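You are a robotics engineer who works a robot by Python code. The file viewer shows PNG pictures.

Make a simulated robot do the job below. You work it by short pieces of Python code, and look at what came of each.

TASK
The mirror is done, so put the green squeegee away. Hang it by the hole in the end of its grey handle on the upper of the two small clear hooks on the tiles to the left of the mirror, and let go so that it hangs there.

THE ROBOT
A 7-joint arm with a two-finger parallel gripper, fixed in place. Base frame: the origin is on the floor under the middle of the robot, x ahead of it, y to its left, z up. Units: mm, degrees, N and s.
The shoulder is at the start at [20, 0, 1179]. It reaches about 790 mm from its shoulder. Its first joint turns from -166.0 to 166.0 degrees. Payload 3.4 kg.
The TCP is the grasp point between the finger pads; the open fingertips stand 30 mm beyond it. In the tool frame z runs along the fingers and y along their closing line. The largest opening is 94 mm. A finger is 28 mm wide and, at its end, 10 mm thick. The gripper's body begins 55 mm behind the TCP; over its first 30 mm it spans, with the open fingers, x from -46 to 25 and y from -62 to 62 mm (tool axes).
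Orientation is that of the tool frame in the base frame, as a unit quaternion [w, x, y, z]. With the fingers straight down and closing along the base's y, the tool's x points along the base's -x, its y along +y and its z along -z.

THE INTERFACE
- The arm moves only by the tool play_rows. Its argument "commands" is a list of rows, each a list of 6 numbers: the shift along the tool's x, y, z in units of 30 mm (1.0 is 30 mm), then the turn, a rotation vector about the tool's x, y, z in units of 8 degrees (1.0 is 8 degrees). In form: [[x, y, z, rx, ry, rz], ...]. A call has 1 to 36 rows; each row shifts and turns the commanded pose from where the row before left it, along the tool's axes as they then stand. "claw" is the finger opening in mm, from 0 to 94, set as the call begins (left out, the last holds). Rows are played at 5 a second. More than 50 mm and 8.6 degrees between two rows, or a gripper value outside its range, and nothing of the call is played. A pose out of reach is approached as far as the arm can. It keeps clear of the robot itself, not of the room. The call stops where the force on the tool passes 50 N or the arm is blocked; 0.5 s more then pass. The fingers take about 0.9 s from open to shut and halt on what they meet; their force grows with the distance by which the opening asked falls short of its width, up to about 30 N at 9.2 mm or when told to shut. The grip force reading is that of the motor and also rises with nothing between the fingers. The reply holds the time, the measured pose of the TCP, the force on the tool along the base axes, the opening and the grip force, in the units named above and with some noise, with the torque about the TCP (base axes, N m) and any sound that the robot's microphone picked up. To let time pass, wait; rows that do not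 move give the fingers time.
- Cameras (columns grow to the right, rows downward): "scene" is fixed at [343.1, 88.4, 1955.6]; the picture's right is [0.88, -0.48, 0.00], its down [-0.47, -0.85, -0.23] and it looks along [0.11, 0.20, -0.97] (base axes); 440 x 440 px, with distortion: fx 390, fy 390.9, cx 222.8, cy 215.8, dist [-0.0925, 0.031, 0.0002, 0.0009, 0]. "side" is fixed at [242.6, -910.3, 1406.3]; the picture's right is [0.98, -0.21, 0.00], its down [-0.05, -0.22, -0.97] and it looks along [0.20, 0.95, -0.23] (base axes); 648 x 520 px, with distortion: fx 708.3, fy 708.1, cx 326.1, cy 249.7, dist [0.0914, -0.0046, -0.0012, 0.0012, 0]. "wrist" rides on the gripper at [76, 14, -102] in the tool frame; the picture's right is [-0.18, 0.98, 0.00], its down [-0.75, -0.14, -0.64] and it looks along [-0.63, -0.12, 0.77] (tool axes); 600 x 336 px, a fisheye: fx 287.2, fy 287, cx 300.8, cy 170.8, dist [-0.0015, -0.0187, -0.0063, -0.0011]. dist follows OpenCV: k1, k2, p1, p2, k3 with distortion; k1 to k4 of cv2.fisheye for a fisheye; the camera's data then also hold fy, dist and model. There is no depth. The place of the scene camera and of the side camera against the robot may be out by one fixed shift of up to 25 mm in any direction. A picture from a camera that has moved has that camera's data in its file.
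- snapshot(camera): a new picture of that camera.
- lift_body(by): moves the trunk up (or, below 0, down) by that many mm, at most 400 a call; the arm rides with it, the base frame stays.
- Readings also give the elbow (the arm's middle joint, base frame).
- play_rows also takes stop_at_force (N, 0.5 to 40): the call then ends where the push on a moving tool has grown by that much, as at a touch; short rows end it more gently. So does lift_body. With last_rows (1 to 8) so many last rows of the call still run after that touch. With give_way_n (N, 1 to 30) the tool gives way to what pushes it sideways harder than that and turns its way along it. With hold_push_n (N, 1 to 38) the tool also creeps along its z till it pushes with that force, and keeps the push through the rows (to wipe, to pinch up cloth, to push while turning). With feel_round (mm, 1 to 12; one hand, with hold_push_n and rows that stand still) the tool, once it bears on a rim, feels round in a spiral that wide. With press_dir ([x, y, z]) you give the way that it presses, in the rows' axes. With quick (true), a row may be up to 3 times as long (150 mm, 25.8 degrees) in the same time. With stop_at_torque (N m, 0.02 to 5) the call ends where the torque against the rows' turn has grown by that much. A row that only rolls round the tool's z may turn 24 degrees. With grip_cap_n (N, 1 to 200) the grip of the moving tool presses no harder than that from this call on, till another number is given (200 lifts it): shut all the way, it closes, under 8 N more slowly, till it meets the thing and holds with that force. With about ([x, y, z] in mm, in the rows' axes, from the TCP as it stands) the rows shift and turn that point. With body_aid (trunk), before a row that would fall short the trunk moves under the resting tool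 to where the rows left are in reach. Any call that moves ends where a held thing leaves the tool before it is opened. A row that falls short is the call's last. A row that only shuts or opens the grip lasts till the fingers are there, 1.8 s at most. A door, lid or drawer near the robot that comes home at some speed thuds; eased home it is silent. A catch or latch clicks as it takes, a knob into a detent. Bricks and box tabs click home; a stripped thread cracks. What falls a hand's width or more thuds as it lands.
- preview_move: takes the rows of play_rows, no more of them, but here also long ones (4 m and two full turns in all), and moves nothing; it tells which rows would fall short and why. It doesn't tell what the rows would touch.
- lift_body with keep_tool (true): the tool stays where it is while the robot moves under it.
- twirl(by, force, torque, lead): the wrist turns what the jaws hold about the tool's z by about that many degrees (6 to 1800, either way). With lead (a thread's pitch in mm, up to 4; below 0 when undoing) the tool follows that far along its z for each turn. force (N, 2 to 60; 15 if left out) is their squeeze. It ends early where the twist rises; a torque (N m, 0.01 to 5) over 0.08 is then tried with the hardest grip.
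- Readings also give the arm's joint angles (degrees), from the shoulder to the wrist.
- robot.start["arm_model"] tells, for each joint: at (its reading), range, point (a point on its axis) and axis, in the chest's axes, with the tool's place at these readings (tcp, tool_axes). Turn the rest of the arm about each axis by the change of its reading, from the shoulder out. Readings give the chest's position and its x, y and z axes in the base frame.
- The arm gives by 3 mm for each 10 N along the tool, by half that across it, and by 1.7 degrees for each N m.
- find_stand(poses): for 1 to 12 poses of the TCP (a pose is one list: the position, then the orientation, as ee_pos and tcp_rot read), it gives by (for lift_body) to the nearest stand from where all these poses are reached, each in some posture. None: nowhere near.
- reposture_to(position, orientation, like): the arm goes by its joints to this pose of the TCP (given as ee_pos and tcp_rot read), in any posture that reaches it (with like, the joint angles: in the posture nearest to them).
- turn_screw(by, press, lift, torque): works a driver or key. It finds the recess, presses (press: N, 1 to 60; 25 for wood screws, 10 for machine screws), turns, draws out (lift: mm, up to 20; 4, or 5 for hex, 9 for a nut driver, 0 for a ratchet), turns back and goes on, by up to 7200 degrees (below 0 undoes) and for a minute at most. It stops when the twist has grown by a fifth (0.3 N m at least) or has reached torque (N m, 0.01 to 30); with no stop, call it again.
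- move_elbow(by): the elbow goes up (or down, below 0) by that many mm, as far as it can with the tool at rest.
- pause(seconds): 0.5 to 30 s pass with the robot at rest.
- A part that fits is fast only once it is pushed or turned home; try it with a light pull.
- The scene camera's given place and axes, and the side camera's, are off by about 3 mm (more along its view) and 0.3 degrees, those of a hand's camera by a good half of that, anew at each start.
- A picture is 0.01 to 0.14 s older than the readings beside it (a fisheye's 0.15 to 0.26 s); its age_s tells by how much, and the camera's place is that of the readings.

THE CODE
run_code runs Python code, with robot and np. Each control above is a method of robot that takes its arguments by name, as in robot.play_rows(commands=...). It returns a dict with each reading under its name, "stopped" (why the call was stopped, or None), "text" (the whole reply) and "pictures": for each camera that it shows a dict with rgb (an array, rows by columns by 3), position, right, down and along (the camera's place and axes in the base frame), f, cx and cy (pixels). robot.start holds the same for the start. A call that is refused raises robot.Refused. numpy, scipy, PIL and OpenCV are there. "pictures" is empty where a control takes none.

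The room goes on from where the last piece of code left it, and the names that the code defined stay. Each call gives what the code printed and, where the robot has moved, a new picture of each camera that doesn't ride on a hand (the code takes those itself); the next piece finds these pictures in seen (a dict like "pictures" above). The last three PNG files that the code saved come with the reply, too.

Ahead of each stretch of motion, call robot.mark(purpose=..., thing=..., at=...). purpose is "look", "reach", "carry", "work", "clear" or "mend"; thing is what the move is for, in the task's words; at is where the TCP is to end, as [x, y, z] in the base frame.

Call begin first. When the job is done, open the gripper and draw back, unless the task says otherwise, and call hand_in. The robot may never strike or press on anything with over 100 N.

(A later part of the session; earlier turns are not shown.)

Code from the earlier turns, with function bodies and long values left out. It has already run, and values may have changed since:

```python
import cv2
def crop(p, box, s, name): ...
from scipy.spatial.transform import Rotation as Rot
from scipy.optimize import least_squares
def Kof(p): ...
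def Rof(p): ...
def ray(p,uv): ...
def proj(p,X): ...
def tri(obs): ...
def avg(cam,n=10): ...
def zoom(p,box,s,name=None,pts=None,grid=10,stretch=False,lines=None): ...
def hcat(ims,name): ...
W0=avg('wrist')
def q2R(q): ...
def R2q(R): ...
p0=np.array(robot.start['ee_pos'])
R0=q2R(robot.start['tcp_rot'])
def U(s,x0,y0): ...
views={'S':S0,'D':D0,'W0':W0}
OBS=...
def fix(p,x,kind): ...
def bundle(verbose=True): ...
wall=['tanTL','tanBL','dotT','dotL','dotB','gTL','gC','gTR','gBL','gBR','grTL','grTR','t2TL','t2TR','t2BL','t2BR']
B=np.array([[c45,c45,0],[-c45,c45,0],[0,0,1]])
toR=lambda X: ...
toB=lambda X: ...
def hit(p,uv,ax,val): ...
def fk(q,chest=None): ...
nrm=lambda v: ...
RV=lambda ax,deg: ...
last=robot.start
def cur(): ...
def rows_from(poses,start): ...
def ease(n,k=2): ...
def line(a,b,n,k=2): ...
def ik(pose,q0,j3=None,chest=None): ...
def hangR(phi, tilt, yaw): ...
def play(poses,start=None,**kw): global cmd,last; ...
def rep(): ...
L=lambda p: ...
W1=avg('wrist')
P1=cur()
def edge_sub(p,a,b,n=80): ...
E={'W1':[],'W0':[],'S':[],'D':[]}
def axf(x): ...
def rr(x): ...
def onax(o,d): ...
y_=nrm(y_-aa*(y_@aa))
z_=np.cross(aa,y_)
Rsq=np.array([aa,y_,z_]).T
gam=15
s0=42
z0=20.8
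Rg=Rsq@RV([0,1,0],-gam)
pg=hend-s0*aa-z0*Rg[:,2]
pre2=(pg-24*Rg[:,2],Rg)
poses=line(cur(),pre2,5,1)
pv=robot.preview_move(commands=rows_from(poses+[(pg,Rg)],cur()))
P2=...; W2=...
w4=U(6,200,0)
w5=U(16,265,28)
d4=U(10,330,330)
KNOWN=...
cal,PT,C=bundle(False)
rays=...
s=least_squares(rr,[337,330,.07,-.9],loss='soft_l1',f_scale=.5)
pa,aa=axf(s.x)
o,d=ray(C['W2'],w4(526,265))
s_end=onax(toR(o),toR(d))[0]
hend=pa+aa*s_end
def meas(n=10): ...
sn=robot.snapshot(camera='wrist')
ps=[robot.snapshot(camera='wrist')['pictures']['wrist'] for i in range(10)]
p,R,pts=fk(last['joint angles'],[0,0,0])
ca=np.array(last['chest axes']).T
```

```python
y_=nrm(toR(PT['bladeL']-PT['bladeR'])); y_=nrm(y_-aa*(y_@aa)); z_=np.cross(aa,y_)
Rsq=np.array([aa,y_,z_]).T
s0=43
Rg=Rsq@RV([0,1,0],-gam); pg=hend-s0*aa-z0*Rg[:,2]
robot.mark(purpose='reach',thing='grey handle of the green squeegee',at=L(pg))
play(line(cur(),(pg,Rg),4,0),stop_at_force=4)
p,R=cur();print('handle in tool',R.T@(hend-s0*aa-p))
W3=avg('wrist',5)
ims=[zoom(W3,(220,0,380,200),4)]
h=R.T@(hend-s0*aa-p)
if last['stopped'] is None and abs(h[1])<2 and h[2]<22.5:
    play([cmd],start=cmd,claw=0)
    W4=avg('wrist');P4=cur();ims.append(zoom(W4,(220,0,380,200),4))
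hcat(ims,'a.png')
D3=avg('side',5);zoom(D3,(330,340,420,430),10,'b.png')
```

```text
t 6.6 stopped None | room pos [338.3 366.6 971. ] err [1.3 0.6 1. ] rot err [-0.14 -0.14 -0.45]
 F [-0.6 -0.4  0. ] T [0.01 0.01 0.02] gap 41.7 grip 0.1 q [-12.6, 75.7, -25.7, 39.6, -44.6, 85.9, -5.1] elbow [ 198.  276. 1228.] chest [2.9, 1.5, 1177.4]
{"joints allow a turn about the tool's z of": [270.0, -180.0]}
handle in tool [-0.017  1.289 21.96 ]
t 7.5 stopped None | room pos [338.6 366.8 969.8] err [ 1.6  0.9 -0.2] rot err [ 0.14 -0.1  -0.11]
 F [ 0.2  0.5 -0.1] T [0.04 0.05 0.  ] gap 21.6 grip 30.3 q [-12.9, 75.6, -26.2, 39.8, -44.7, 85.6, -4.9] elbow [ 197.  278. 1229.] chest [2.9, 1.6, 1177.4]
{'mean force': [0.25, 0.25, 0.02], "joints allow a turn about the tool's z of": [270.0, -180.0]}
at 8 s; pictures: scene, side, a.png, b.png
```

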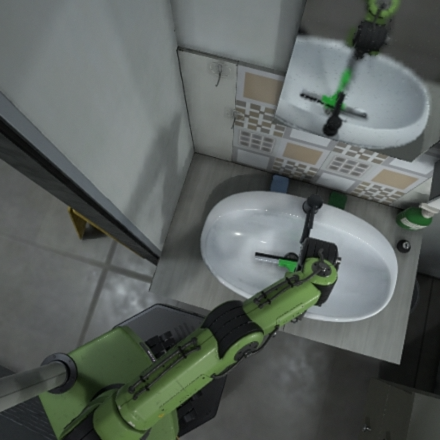

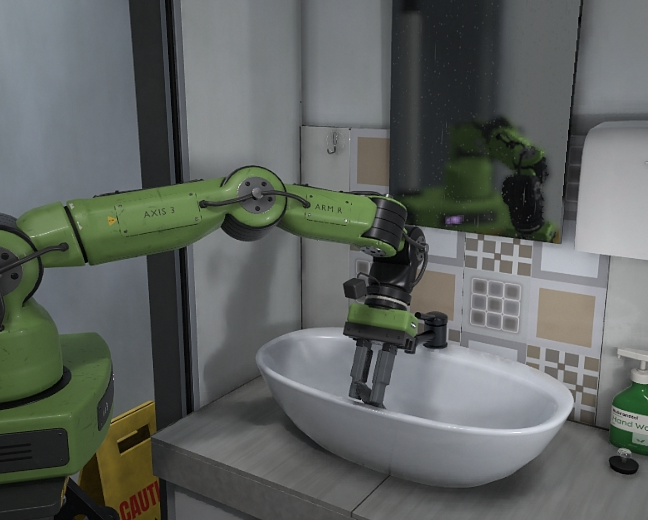

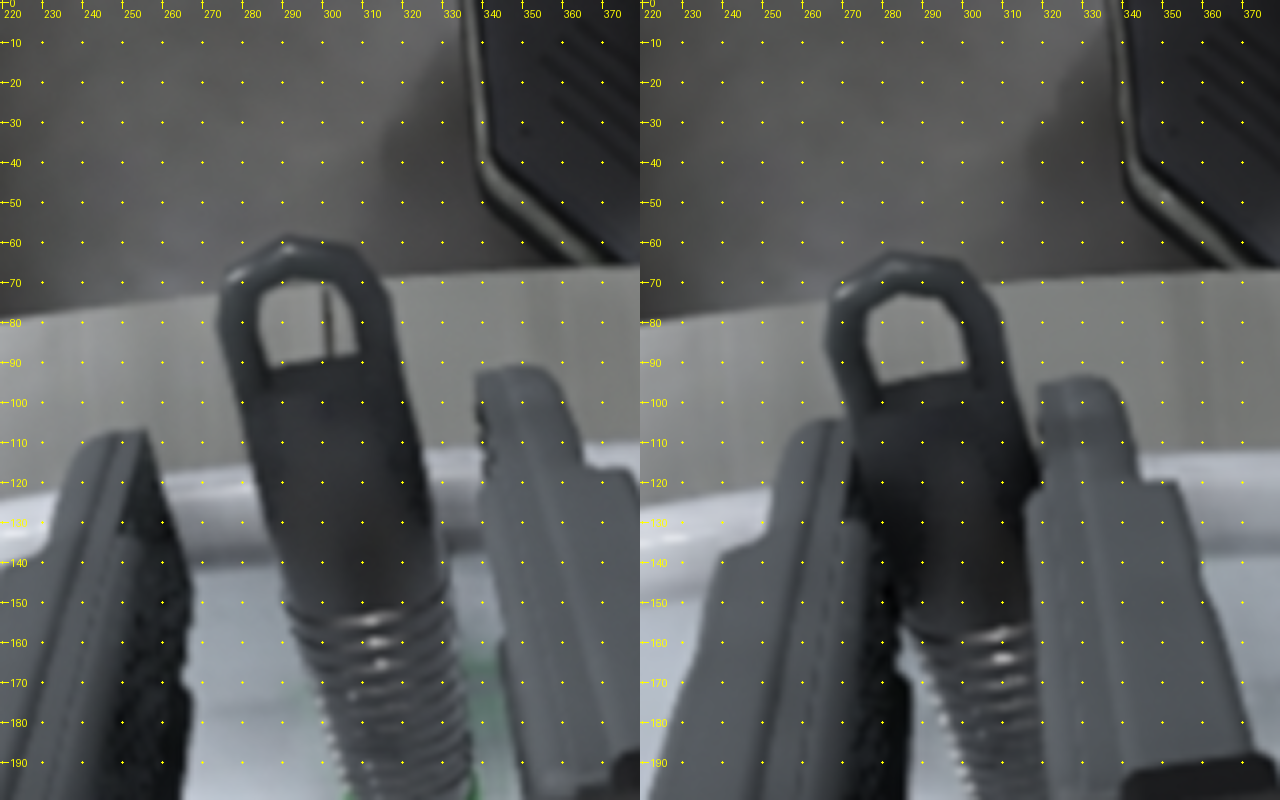

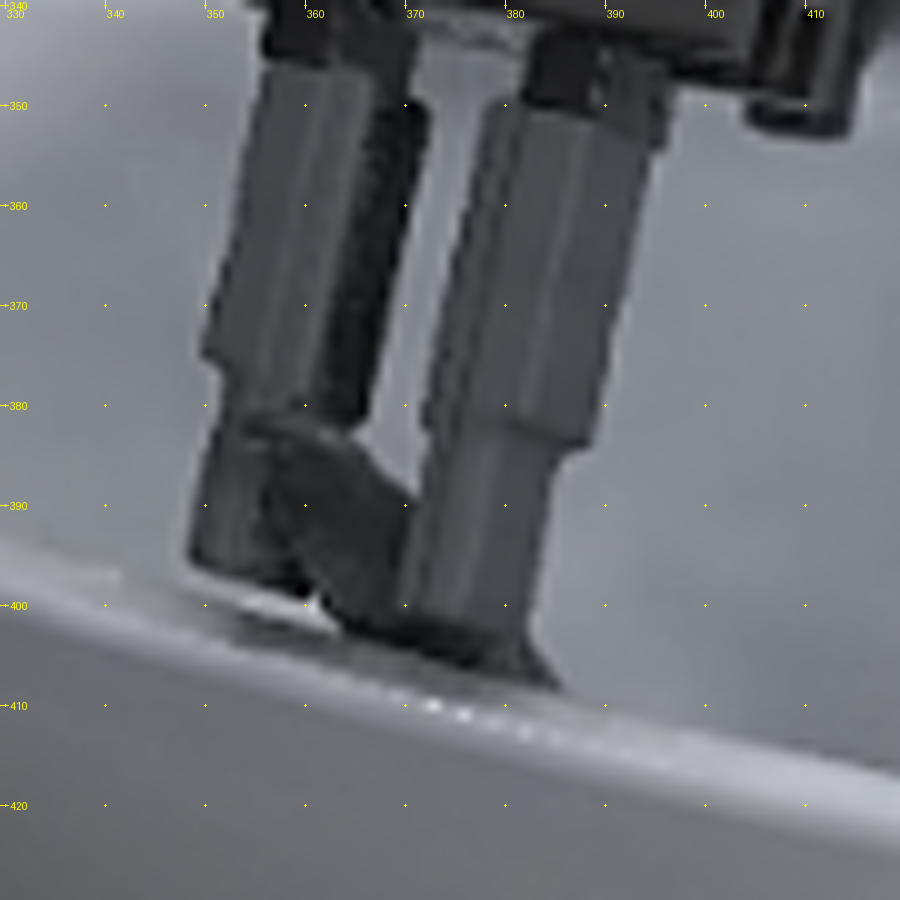

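```python
pG,RG=cmd
lift1=(pG+np.array([0,-6,28]),RG); lift2=(pG+np.array([-25,-45,235]),RG)
print(robot.preview_move(commands=rows_from(line(cmd,lift1,3,1)+line(lift1,lift2,8),cmd))['text'])
robot.mark(purpose='carry',thing='green squeegee',at=L(lift2[0]))
play(line(cmd,lift1,3,1),start=cmd)
W5=avg('wrist',4)
def shift(Wa,Wb,box):
    x0,y0,x1,y1=box;f=lambda W:cv2.resize(W['rgbf'].mean(2).astype(np.float32),None,fx=4,fy=4,interpolation=cv2.INTER_CUBIC)
    a=f(Wa)[y0*4:y1*4,x0*4:x1*4];b=f(Wb)[(y0-12)*4:(y1+12)*4,(x0-12)*4:(x1+12)*4]
    r=cv2.matchTemplate(b,a,cv2.TM_CCOEFF_NORMED);_,m,_,l=cv2.minMaxLoc(r);return np.array(l)/4-12,m
sh=shift(W4,W5,(268,70,310,110));print(sh)
ims=[zoom(W4,(220,30,380,230),4),zoom(W5,(220,30,380,230),4)]
if np.abs(sh[0]).max()<1.6 and sh[1]>.9 and last['stopped'] is None:
    play(line(cmd,lift2,8),start=cmd)
    W6=avg('wrist');P6=cur();ims.append(zoom(W6,(220,30,380,230),4))
hcat(ims,'a.png')
```

```text
every row is in reach
t 8.8 stopped None | room pos [337.6 361.  998.6] err [0.6 1.1 0.6] rot err [ 0.13 -0.35 -0.11]
 F [-0.8 -0.2 -0.2] T [-0.04 -0.01 -0.02] gap 21.6 grip 29.8 q [-12.8, 71.7, -27.3, 42.6, -50.0, 86.2, -1.7] elbow [ 194.  274. 1254.] chest [1.6, 0.6, 1178.1]
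{"joints allow a turn about the tool's z of": [280.0, -190.0]}
(array([0. , 0.5]), 0.9647244811058044)
t 10.9 stopped None | room pos [ 314.2  321.8 1204.3] err [ 2.2  0.9 -0.7] rot err [ 0.13 -0.35 -0.11]
 F [0.2 0.1 0. ] T [-0.06  0.01  0.05] gap 21.6 grip 29.6 q [-10.3, 45.7, -15.6, 50.4, -43.2, 108.2, -8.9] elbow [ 164.  218. 1380.] chest [1.4, 0.5, 1178.1]
{"joints allow a turn about the tool's z of": [280.0, -170.0]}
at 11 s; pictures: scene, side, a.png
```

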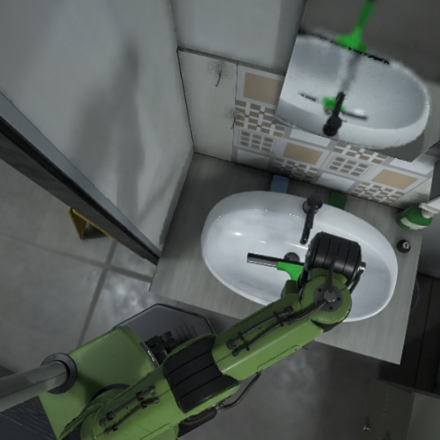

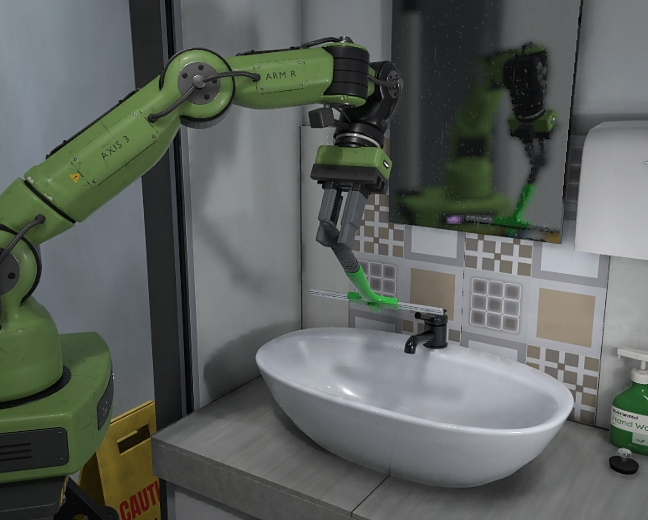

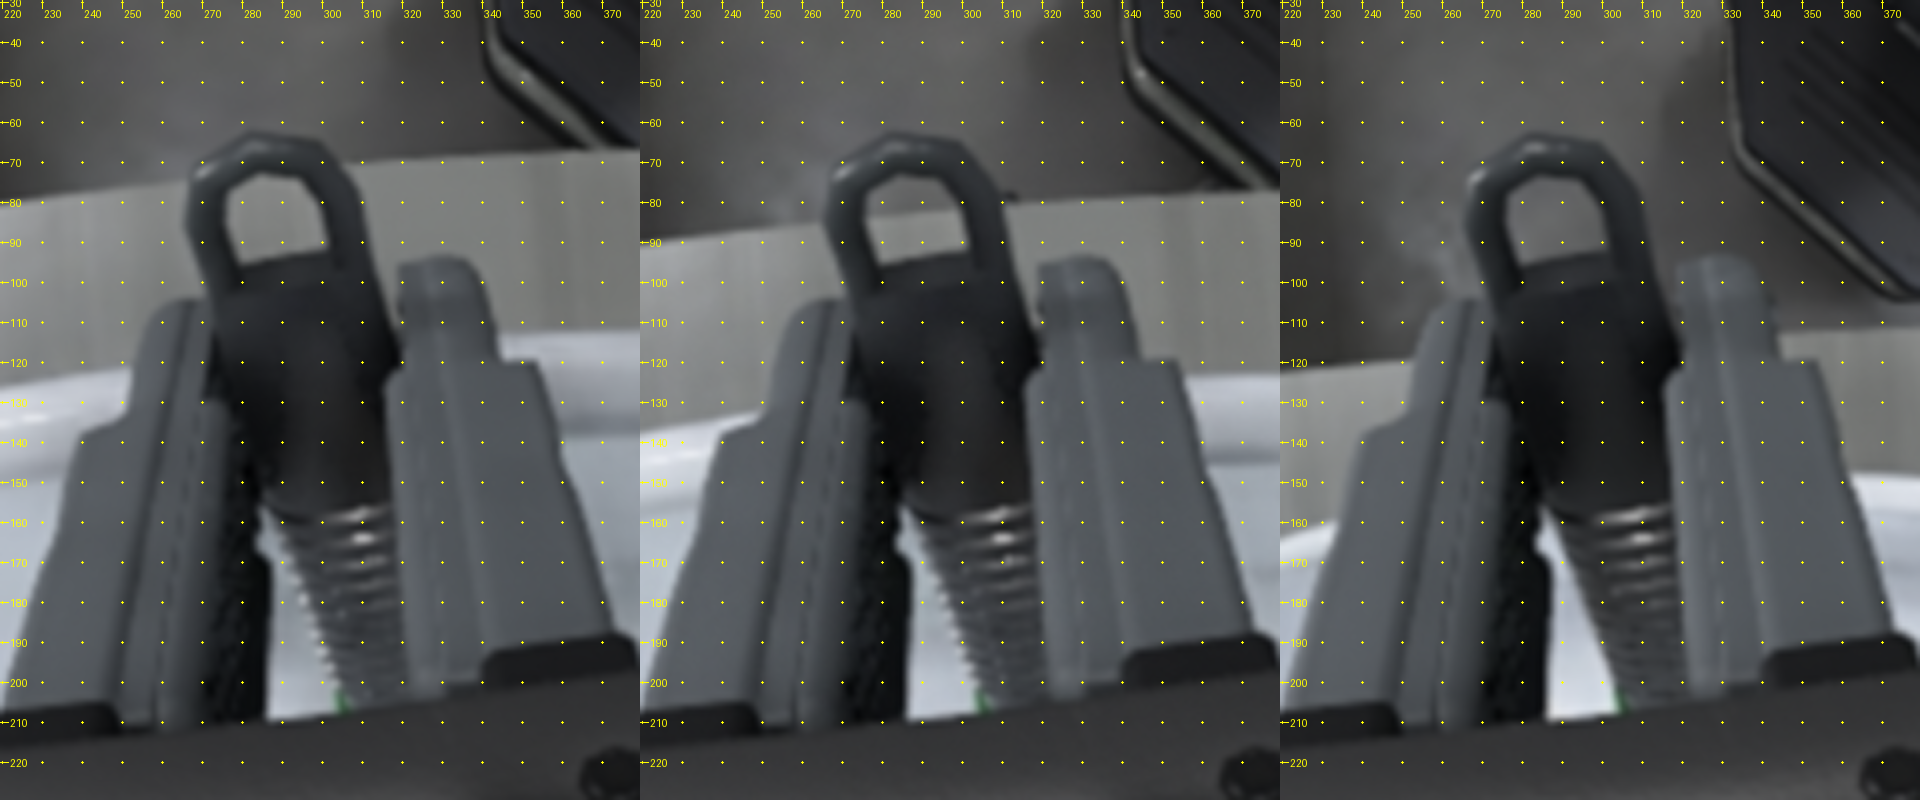

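```python
S6=fix(avg('scene',6),cal,'S');D6=fix(avg('side',6),cal,'D')
bl=[P4[1].T@(toR(PT[n])-P4[0]) for n in ['bladeL','bladeR','headL','headR','headL2','headR2']]
print(np.round(bl,1))
pp=[toB(P6[0]+P6[1]@b) for b in bl]
hcat([zoom(D6,(300,215,460,335),8,pts=proj(D6,pp))],'a.png');zoom(S6,(238,240,318,300),12,'b.png',pts=proj(S6,pp))
S,D=C['S'],C['D']
for nm,a,b in [('tip',(215.6,85),(327.3,148.9)),('stemtop',(219.5,72.5),(334.2,144.8)),('lowtip',(231,127.8),(342.2,233))]:
    X,e=tri([(S,a),(D,b)]);print(nm,toR(X).round(1),e)
for n in ['tanTL','tileTL','cornerB','counterFL']:print(n,toR(PT[n]))
hole_t=np.array([30,0,13.])
Rh=hangR(10,9,3)@RV([0,1,0],-gam)
ph=np.array([39+45,718-75,1259+50])-Rh@hole_t
qa=np.array(last['joint angles'])
for j3 in [30,45]:
    qb,e=ik((ph,Rh),np.array([-30,40,j3,50,20,30,150]),j3);print(qb.round(0),e)
    for t in np.linspace(0,1,11):
        p,R,pts=fk(qa+(qb-qa)*t);p=toR(p);R=B.T@R
        print(round(t,1),p.round(0),'blade',(p+R@bl[0]).round(0),(p+R@bl[1]).round(0),'elbow',toR(pts[3]).round(0),'wr',toR(pts[4]).round(0),'incl',round(np.degrees(np.arcsin((R@[.966,0,-.259])[2]))))
```

```text
[[-185.   110.8   60.8]
 [-183.9 -108.9   61.1]
 [-159.9   42.1   64. ]
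 [-159.3  -38.4   64.5]
 [-181.9   41.7   60.6]
 [-175.4  -38.5   55.1]]
tip [  40.5  715.8 1258.6] [0.0, 0.0]
stemtop [  41.   741.  1264.8] [0.2, 0.2]
lowtip [  76.   714.9 1093.1] [0.4, 0.4]
tanTL [  91.074  745.667 1282.842]
tileTL [ -45.129  746.007 1298.623]
cornerB [-46.03  744.171 803.335]
counterFL [-48.217 298.705 798.526]
[-15.  30.  30.  88.   3.   1. 156.] 0.0029012122659604596
0.0 [ 312.  319. 1207.] blade [ 190.  439. 1062.] [ 409.  458. 1064.] elbow [ 166.  217. 1381.] wr [ 298.  350. 1399.] incl 45
0.1 [ 289.  362. 1189.] blade [ 218.  536. 1068.] [ 433.  493. 1082.] elbow [ 159.  215. 1388.] wr [ 284.  356. 1397.] incl 33
0.2 [ 265.  405. 1179.] blade [ 254.  611. 1092.] [ 446.  504. 1096.] elbow [ 152.  213. 1394.] wr [ 269.  361. 1396.] incl 23
0.3 [ 241.  447. 1177.] blade [ 294.  657. 1122.] [ 444.  498. 1101.] elbow [ 145.  211. 1401.] wr [ 252.  366. 1395.] incl 16
0.4 [ 217.  486. 1180.] blade [ 331.  677. 1149.] [ 423.  485. 1095.] elbow [ 137.  208. 1407.] wr [ 233.  370. 1394.] incl 14
0.5 [ 195.  521. 1189.] blade [ 358.  673. 1166.] [ 382.  473. 1079.] elbow [ 130.  205. 1414.] wr [ 212.  374. 1395.] incl 17
0.6 [ 173.  552. 1203.] blade [ 368.  655. 1170.] [ 323.  470. 1061.] elbow [ 122.  202. 1420.] wr [ 190.  376. 1395.] incl 24
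0.7 [ 151.  577. 1220.] blade [ 360.  633. 1161.] [ 251.  482. 1045.] elbow [ 115.  198. 1427.] wr [ 167.  377. 1397.] incl 35
0.8 [ 131.  597. 1240.] blade [ 333.  613. 1145.] [ 171.  508. 1040.] elbow [ 107.  194. 1433.] wr [ 142.  375. 1398.] incl 47
0.9 [ 110.  611. 1263.] blade [ 288.  604. 1127.] [  90.  546. 1051.] elbow [  99.  189. 1439.] wr [ 117.  372. 1400.] incl 61
1.0 [  89.  619. 1288.] blade [ 230.  606. 1114.] [  13.  590. 1081.] elbow [  91.  183. 1445.] wr [  91.  367. 1403.] incl 77
[ -7.  33.  45.  87.  11.   1. 150.] 0.0029321886285468995
0.0 [ 312.  319. 1207.] blade [ 190.  439. 1062.] [ 409.  458. 1064.] elbow [ 166.  217. 1381.] wr [ 298.  350. 1399.] incl 45
0.1 [ 288.  363. 1186.] blade [ 215.  539. 1068.] [ 430.  495. 1077.] elbow [ 162.  215. 1386.] wr [ 286.  356. 1395.] incl 33
0.2 [ 263.  408. 1175.] blade [ 249.  615. 1090.] [ 441.  508. 1087.] elbow [ 157.  213. 1392.] wr [ 273.  361. 1391.] incl 23
0.3 [ 238.  451. 1171.] blade [ 288.  663. 1118.] [ 437.  505. 1089.] elbow [ 152.  210. 1397.] wr [ 256.  367. 1388.] incl 17
0.4 [ 214.  491. 1175.] blade [ 325.  683. 1143.] [ 415.  493. 1080.] elbow [ 147.  207. 1403.] wr [ 238.  372. 1387.] incl 16
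0.5 [ 191.  527. 1185.] blade [ 351.  681. 1156.] [ 373.  482. 1065.] elbow [ 142.  204. 1408.] wr [ 217.  376. 1387.] incl 20
0.6 [ 169.  557. 1199.] blade [ 362.  663. 1159.] [ 313.  479. 1049.] elbow [ 137.  201. 1414.] wr [ 194.  378. 1388.] incl 27
0.7 [ 148.  582. 1216.] blade [ 355.  640. 1151.] [ 242.  490. 1037.] elbow [ 131.  197. 1420.] wr [ 170.  379. 1390.] incl 37
0.8 [ 128.  600. 1237.] blade [ 328.  619. 1137.] [ 164.  513. 1036.] elbow [ 125.  193. 1426.] wr [ 144.  378. 1394.] incl 49
0.9 [ 109.  613. 1261.] blade [ 285.  607. 1123.] [  86.  549. 1049.] elbow [ 119.  188. 1432.] wr [ 118.  374. 1398.] incl 62
1.0 [  89.  619. 1288.] blade [ 230.  606. 1114.] [  13.  590. 1081.] elbow [ 113.  183. 1437.] wr [  91.  367. 1403.] incl 77
at 11 s; pictures: a.png, b.png
```

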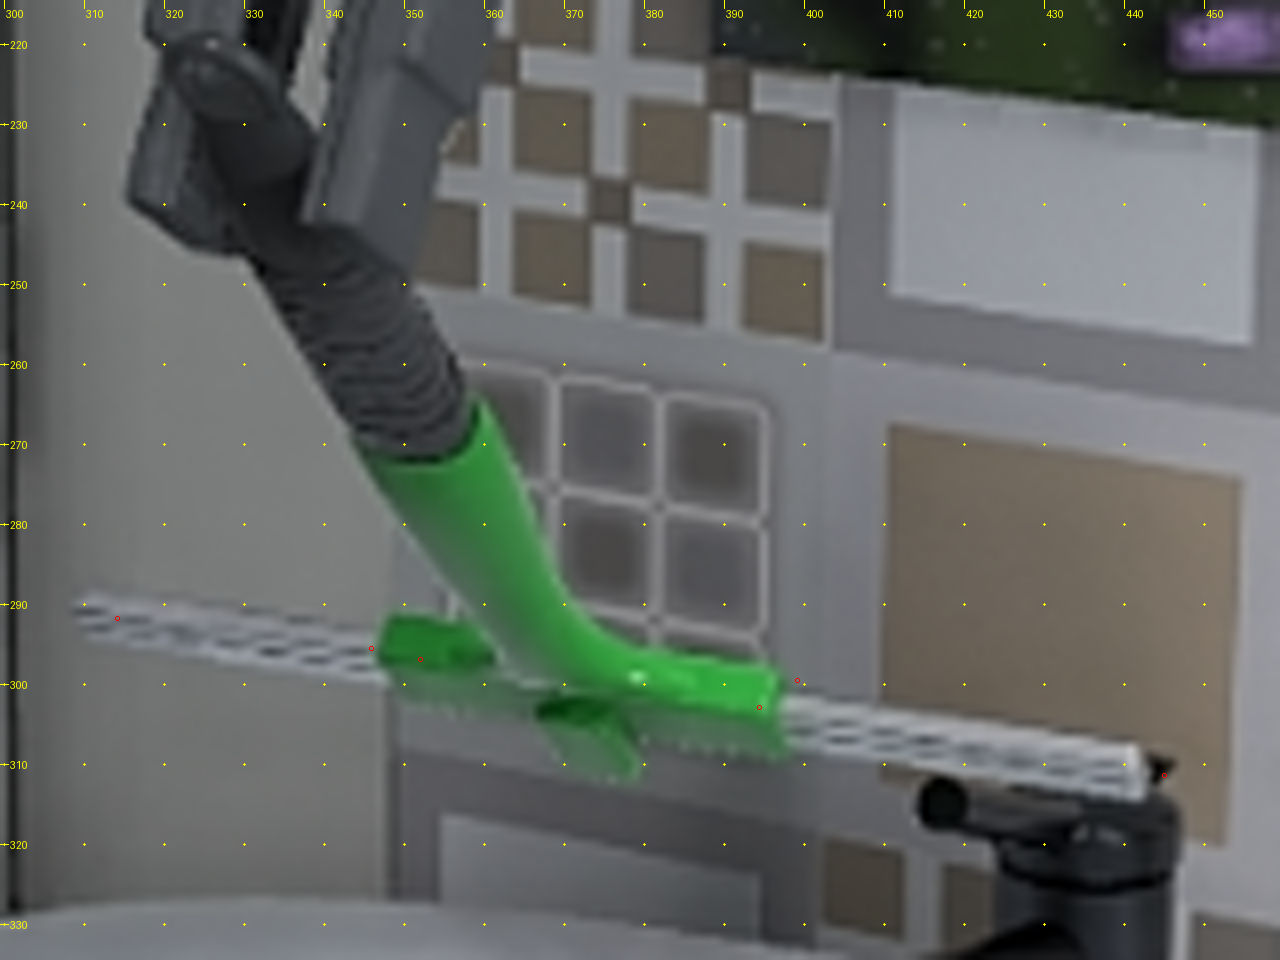

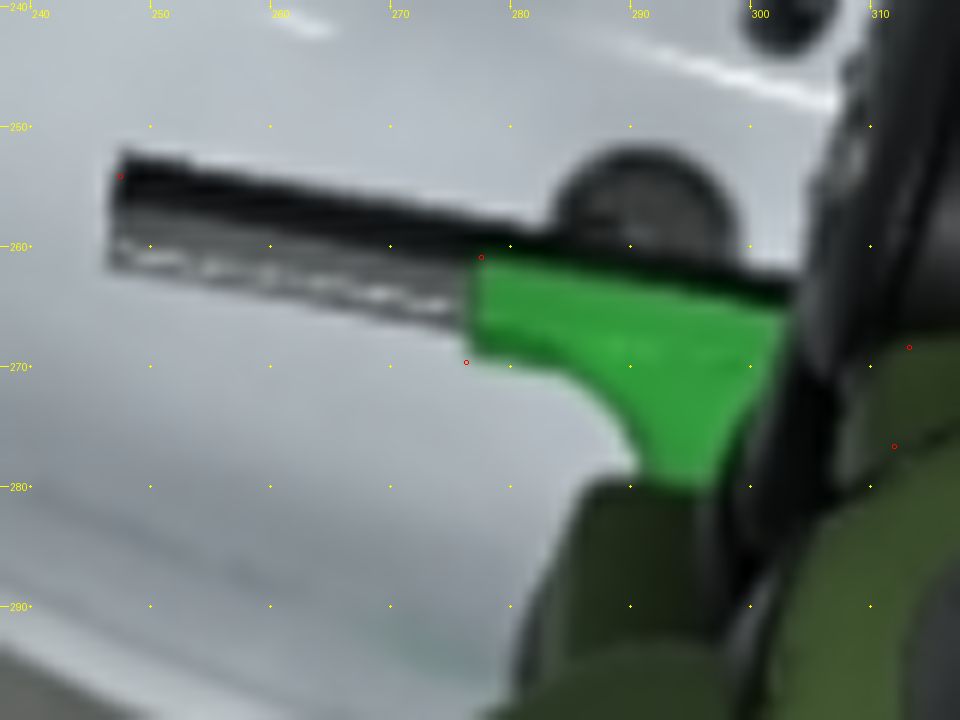

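```python
camT=np.array([75.8,14.4,-103.3]);camR=P1[1].T@B.T@Rof(W1)
def wcam(pose):
    q=dict(W1);q['position']=toB(pose[0]+pose[1]@camT);q['right'],q['down'],q['along']=(B@pose[1]@camR).T;return fix(q,cal,'W')
tip=np.array([40.5,715.8,1258.6])
Rh=hangR(12,9,5)@RV([0,1,0],-gam)
ph=tip+np.array([45,-75,58])-Rh@hole_t
print(proj(wcam((ph,Rh)),toB([tip,[41,741,1265],[41,741,1290],[76,715,1093]])))
qb,e=ik((ph,Rh),np.array([-15,30,32,88,3,1,150]),32);print(qb,e)
tr=[]
for t in np.linspace(0,1,41):
    p,R,pts=fk(qa+(qb-qa)*t);p=toR(p);R=B.T@R;tr+= [p+R@(bl[0]+(bl[1]-bl[0])*k) for k in np.linspace(0,1,9)]
tr=np.array(tr);print(tr.min(0),tr.max(0),np.linalg.norm(tr-[321,560,1012],axis=1).min())
if tr[:,1].max()<690 and tr[:,0].min()>0:
    robot.mark(purpose='carry',thing='green squeegee to the upper hook',at=L(ph))
    last=robot.reposture_to(position=[float(v) for v in toB(ph)],orientation=R2q(B@Rh),like=[float(v) for v in qb]);cmd=(ph,Rh);rep()
    W7=avg('wrist');P7=cur();S7=avg('scene',6);D7=avg('side',6)
    print(shift(W6,W7,(275,110,325,175)))
    zoom(W7,(0,0,600,336),2,'a.png',grid=50)
    zoom(W7,(170,0,370,130),7,'b.png',pts=proj(fix(W7,cal,'W'),toB([tip,[41,741,1264.8]])))
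```

```text
[[239.065  59.192]
 [243.654  32.353]
 [238.751   7.876]
 [292.726 156.349]]
[-12.911  29.784  32.     84.748   1.648   6.782 153.641] 0.0003382063030029044
[  17.517  439.325 1050.467] [ 448.191  674.547 1174.215] 73.45207280640966
Traceback (most recent call last):
  File "code17", line 16, in <module>
    last=robot.reposture_to(position=[float(v) for v in toB(ph)],orientation=R2q(B@Rh),like=[float(v) for v in qb]);cmd=(ph,Rh);rep()
Refused: it found no way there; nothing moved
at 11 s; pictures: scene, side
```

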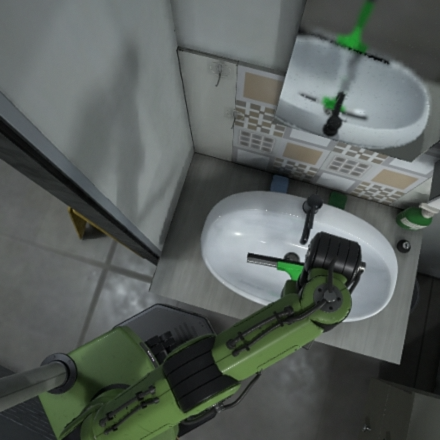

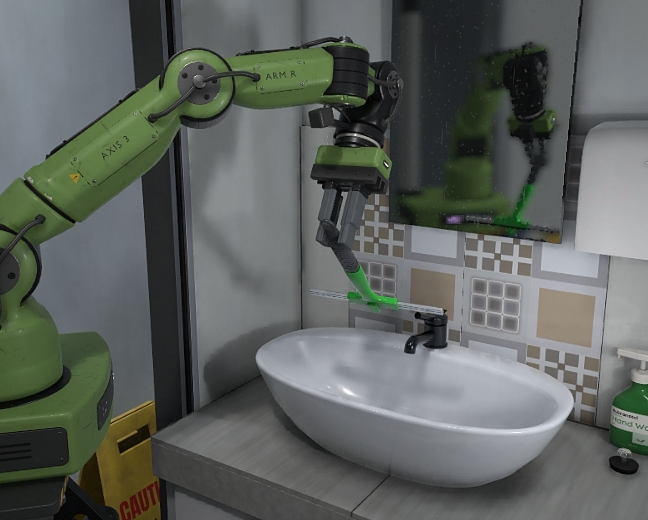

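```python
cmd=lift2
def resample(f,maxd=40,maxa=8.0,k=2,N=400):
    P=[f(t) for t in np.linspace(0,1,N)]
    c=np.r_[0,np.cumsum([max(np.linalg.norm(b[0]-a[0])/maxd,np.degrees(Rot.from_matrix(a[1].T@b[1]).magnitude())/maxa) for a,b in zip(P,P[1:])])]
    n=int(np.ceil(c[-1]))+k
    return [f(np.interp(s*c[-1],c,np.linspace(0,1,N))) for s in ease(n,k)]
def fj(t):
    p,R,_=fk(qa+(qb-qa)*t,last['chest position']);u,s,vt=np.linalg.svd(R);return toR(p),B.T@u@vt
A=resample(fj);print(len(A),robot.preview_move(commands=rows_from(A,cur()))['text'])
st=cur()
Rrel=RV([0,0,1],-180)@st[1]; rv=Rot.from_matrix(Rrel.T@Rh).as_rotvec();print(np.degrees(rv))
def fy(t): return st[0]+(ph-st[0])*t, RV([0,0,1],-180*t)@st[1]@Rot.from_rotvec(rv*t**2).as_matrix()
Bp=resample(fy);print(len(Bp),robot.preview_move(commands=rows_from(Bp,cur()))['text'])
q=qa
for ps in Bp:
    q,e=ik(ps,q);pts=fk(q)[2];print(q.round(0),round(e,1),(ps[0]+ps[1]@bl[0]).round(0),(ps[0]+ps[1]@bl[1]).round(0),toR(pts[3]).round(0))
fin=(tip+[0,10,-8]-Rh@hole_t,Rh)
for X in (A,Bp):print(robot.preview_move(commands=rows_from(X+[fin],cur()))['text'])
```

```text
26 every row is in reach
[-5.088 33.091 -7.841]
25 would fall short: row 4, 5, 6, 7, 8, 9, 10, 11, 12, 13, 14, 15, 16, 17, 18, 19, 20, 21, 22, 23, 24, 25 (row 4: joint 6 at its end (1 is at the shoulder); short by 17.0 mm and 8.0 degrees; another posture of the arm reaches the last pose; with body_aid the robot looks for a place from which the rows are in reach)
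[-10.  47. -13.  48. -39. 110.  -9.] 0.0 [ 195.  451. 1060.] [ 415.  460. 1062.] [ 170.  221. 1374.]
[ -9.  49. -10.  44. -31. 114.  -9.] 0.0 [ 200.  470. 1063.] [ 420.  458. 1064.] [ 172.  226. 1367.]
[-18.  51. -22.  41.  -0. 115. -34.] 1.1 [ 210.  495. 1067.] [ 426.  454. 1068.] [ 150.  248. 1357.]
[-16.  50. -16.  43.   0. 115. -24.] 14.1 [ 221.  517. 1070.] [ 429.  447. 1071.] [ 151.  243. 1363.]
[-14.  49.  -8.  44.   0. 115. -12.] 25.1 [ 232.  537. 1073.] [ 429.  439. 1074.] [ 155.  238. 1366.]
[-11.  49.   0.  44.   0. 115.  -0.] 33.6 [ 244.  553. 1076.] [ 425.  429. 1076.] [ 162.  232. 1367.]
[ -8.  49.   9.  43.   0. 115.  12.] 39.4 [ 255.  566. 1079.] [ 419.  419. 1078.] [ 170.  228. 1366.]
[ -5.  50.  18.  42.   0. 115.  24.] 42.1 [ 266.  577. 1082.] [ 408.  409. 1080.] [ 179.  225. 1362.]
[ -2.  52.  26.  40.   0. 115.  36.] 41.8 [ 276.  585. 1084.] [ 394.  399. 1082.] [ 187.  224. 1356.]
[ -1.  54.  33.  36.   0. 115.  47.] 38.8 [ 285.  590. 1087.] [ 376.  390. 1083.] [ 192.  226. 1347.]
[ -1.  56.  38.  32.   0. 115.  58.] 33.4 [ 292.  594. 1089.] [ 355.  383. 1084.] [ 195.  231. 1338.]
[ -2.  58.  42.  27.   0. 115.  67.] 26.3 [ 297.  595. 1091.] [ 331.  379. 1085.] [ 194.  239. 1328.]
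[ -4.  61.  45.  21.   0. 115.  76.] 18.2 [ 300.  596. 1093.] [ 305.  377. 1085.] [ 189.  249. 1318.]
[ -6.  63.  47.  14.   0. 115.  83.] 10.1 [ 301.  596. 1095.] [ 276.  378. 1086.] [ 180.  261. 1307.]
[ -7.  63.  49.  14.   0. 110.  90.] 1.3 [ 300.  595. 1097.] [ 246.  382. 1086.] [ 178.  262. 1309.]
[-15.  63.  37.   2.  28. 113.  71.] 0.0 [ 297.  594. 1099.] [ 216.  391. 1086.] [ 148.  283. 1300.]
[-18.  62.  33.   2.  48. 110.  59.] 0.0 [ 293.  593. 1102.] [ 185.  403. 1087.] [ 134.  287. 1306.]
[-20.  61.  34.   2.  63. 104.  52.] 0.0 [ 287.  593. 1104.] [ 154.  419. 1087.] [ 120.  289. 1313.]
[-22.  59.  42.   2.  76.  92.  46.] 0.0 [ 279.  593. 1106.] [ 125.  438. 1087.] [ 105.  289. 1325.]
[-21.  57.  69.   2.  84.  63.  44.] 4.8 [ 271.  594. 1109.] [  98.  461. 1087.] [  96.  278. 1348.]
[-19.  56. 102.   2.  84.  28.  46.] 16.3 [ 262.  595. 1112.] [  73.  487. 1087.] [  99.  265. 1366.]
[-18.  57. 131.   2.  81.  -4.  45.] 29.7 [ 253.  597. 1115.] [  51.  515. 1088.] [ 108.  256. 1373.]
[-23.  56. 122.   2.  76.  -3.  54.] 43.3 [ 243.  600. 1119.] [  32.  546. 1089.] [  83.  264. 1374.]
[-27.  56. 114.   2.  72.  -3.  61.] 50.6 [ 237.  602. 1122.] [  22.  567. 1090.] [  63.  269. 1373.]
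[-29.  56. 110.   2.  70.  -3.  65.] 53.5 [ 233.  603. 1123.] [  18.  577. 1090.] [  53.  271. 1372.]
every row is in reach
would fall short: row 4, 5, 6, 7, 8, 9, 10, 11, 12, 13, 14, 15, 16, 17, 18, 19, 20, 21, 22, 23, 24, 25, 26 (row 4: joint 6 at its end (1 is at the shoulder); short by 17.0 mm and 8.0 degrees; another posture of the arm reaches the last pose; with body_aid the robot looks for a place from which the rows are in reach)
at 11 s; pictures: scene, side
```

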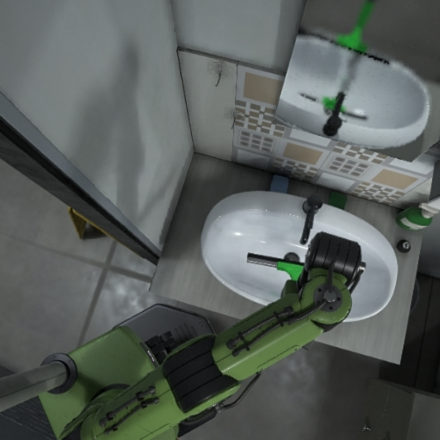

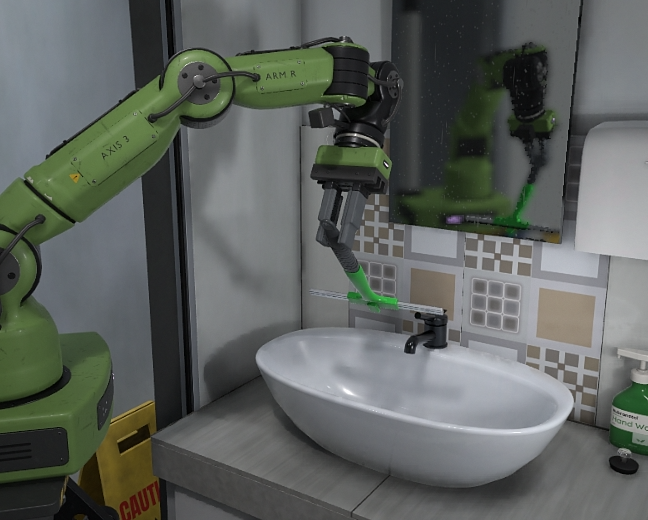

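```python
robot.mark(purpose='carry',thing='green squeegee to the upper hook',at=L(A[-1][0]))
play(A,start=fj(0))
W7=avg('wrist');P7=cur();S7=avg('scene',6);D7=avg('side',6)
print(shift(W6,W7,(275,110,325,175)))
zoom(W7,(0,0,600,336),2,'a.png',grid=50)
zoom(W7,(170,0,370,130),7,'b.png',pts=proj(fix(W7,cal,'W'),toB([tip,[41,741,1264.8]])))
```

```text
t 16.4 stopped None | room pos [  94.5  618.8 1295. ] err [1.8 2.3 0.1] rot err [-0.   -0.14  0.22]
 F [-0.3  0.6 -0.8] T [-0.01  0.01  0.02] gap 21.6 grip 29.8 q [-2.0, 35.0, 54.6, 84.2, 15.4, 6.2, 144.8] elbow [ 129.  180. 1433.] chest [1.2, 1.6, 1179.5]
{"joints allow a turn about the tool's z of": [70.0, -340.0]}
(array([0.75, 2.5 ]), 0.7218817472457886)
at 16 s; pictures: scene, side, a.png, b.png
```

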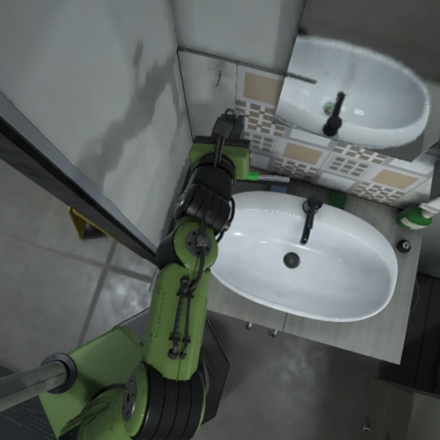

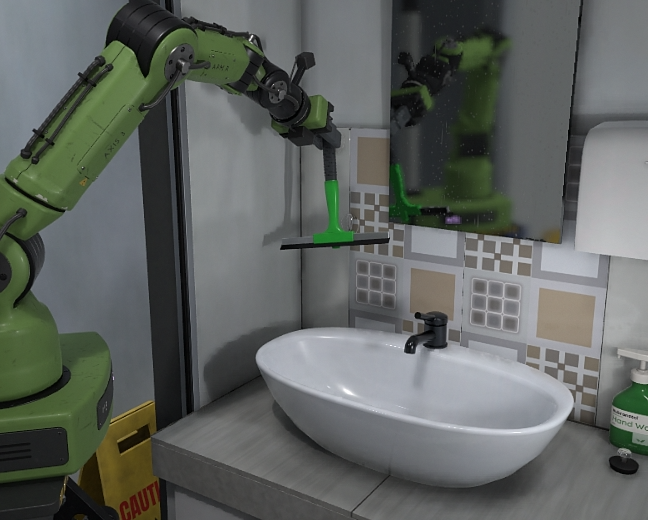

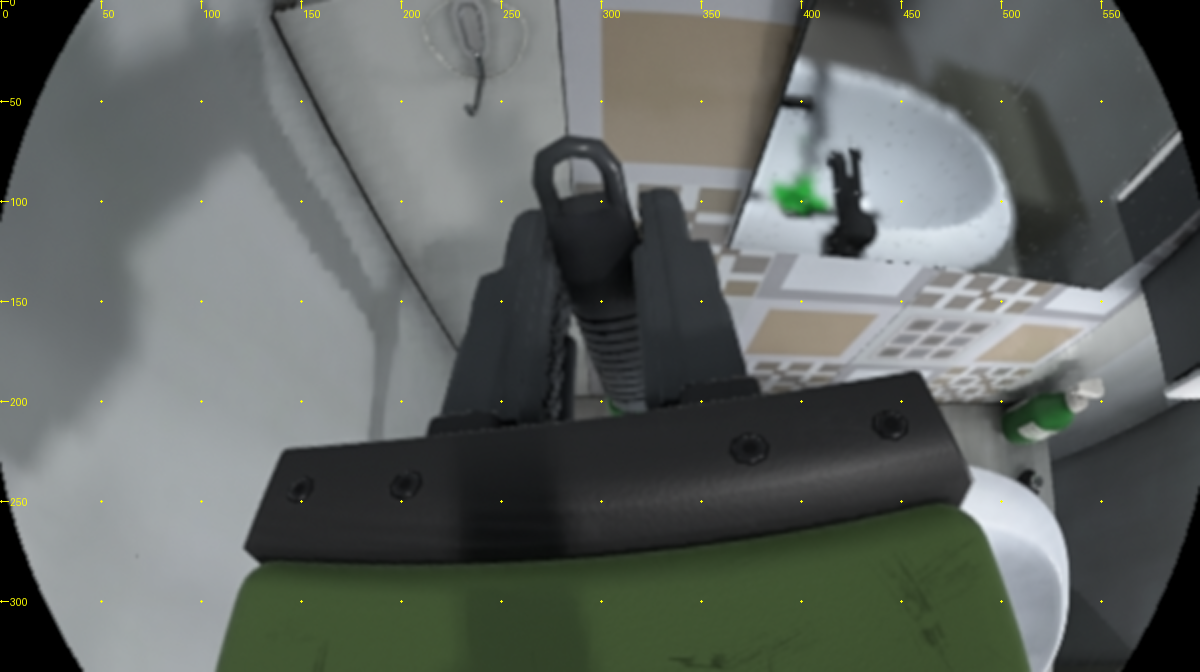

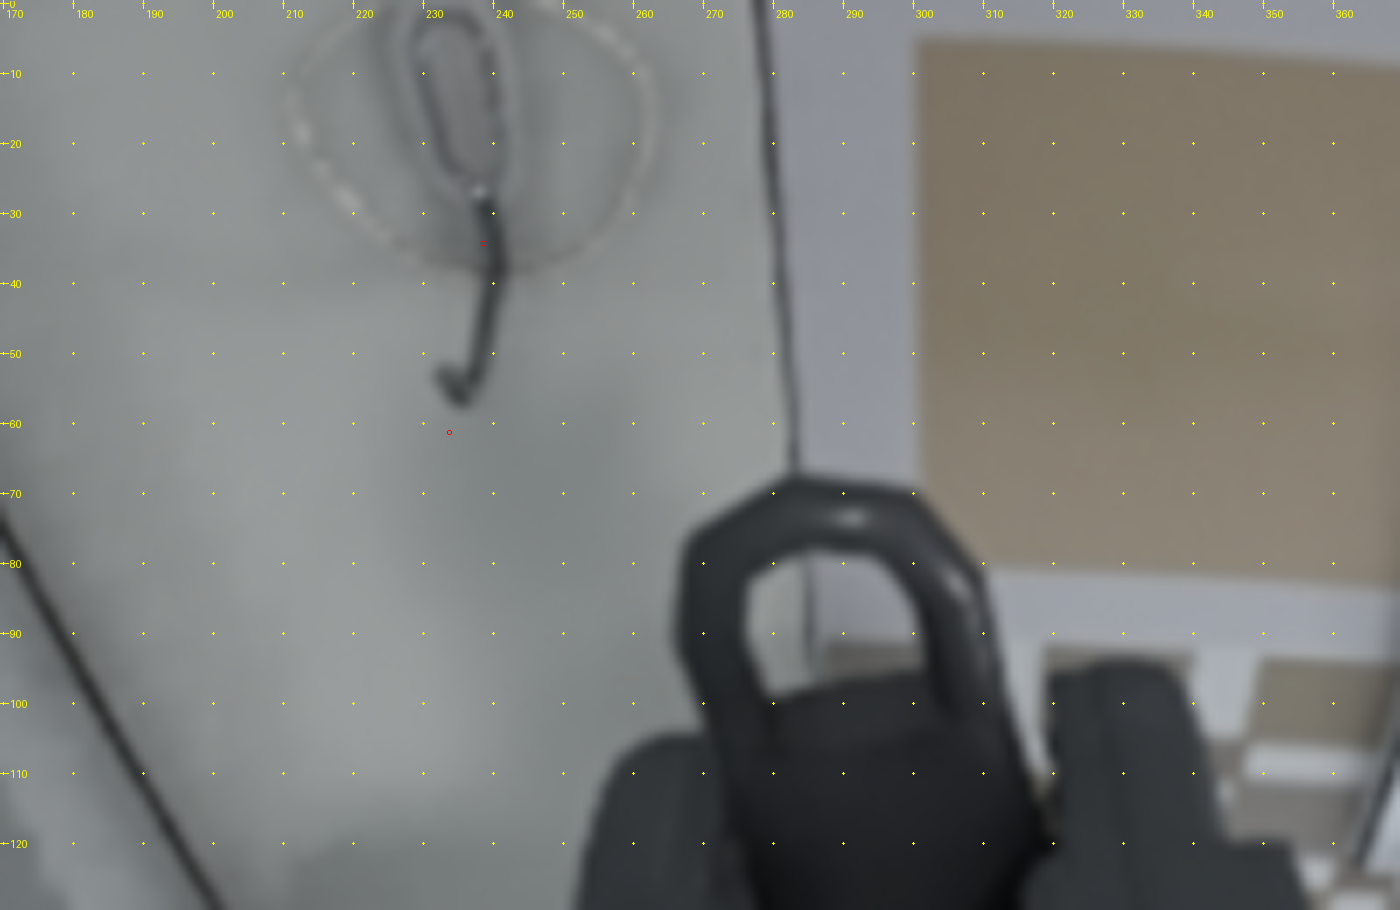

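```python
W7c=fix(W7,cal,'W')
print(P7[1].T@(toR(W7['position'])-P7[0]),(P7[1].T@B.T@Rof(W7)).round(4).tolist())
zoom(W7,(280,0,520,200),6,'a.png',pts=proj(W7c,[PT[n] for n in wall]))
pp=[toB(P7[0]+P7[1]@b) for b in bl+[hole_t,np.array([13,20.8,30]),np.array([-13,20.8,30])]]
zoom(D7,(265,85,405,260),7,'b.png',pts=proj(C['D'],pp))
hcat([zoom(S7,(180,95,300,200),8,pts=proj(C['S'],pp),stretch=True),zoom(W7,(120,0,160,50),10)],'c.png')
```

```text
[  76.471   15.804 -103.599] [[-0.186, -0.7514, -0.6331], [0.9825, -0.1428, -0.1192], [-0.0008, -0.6442, 0.7649]]
at 16 s; pictures: a.png, b.png, c.png
```

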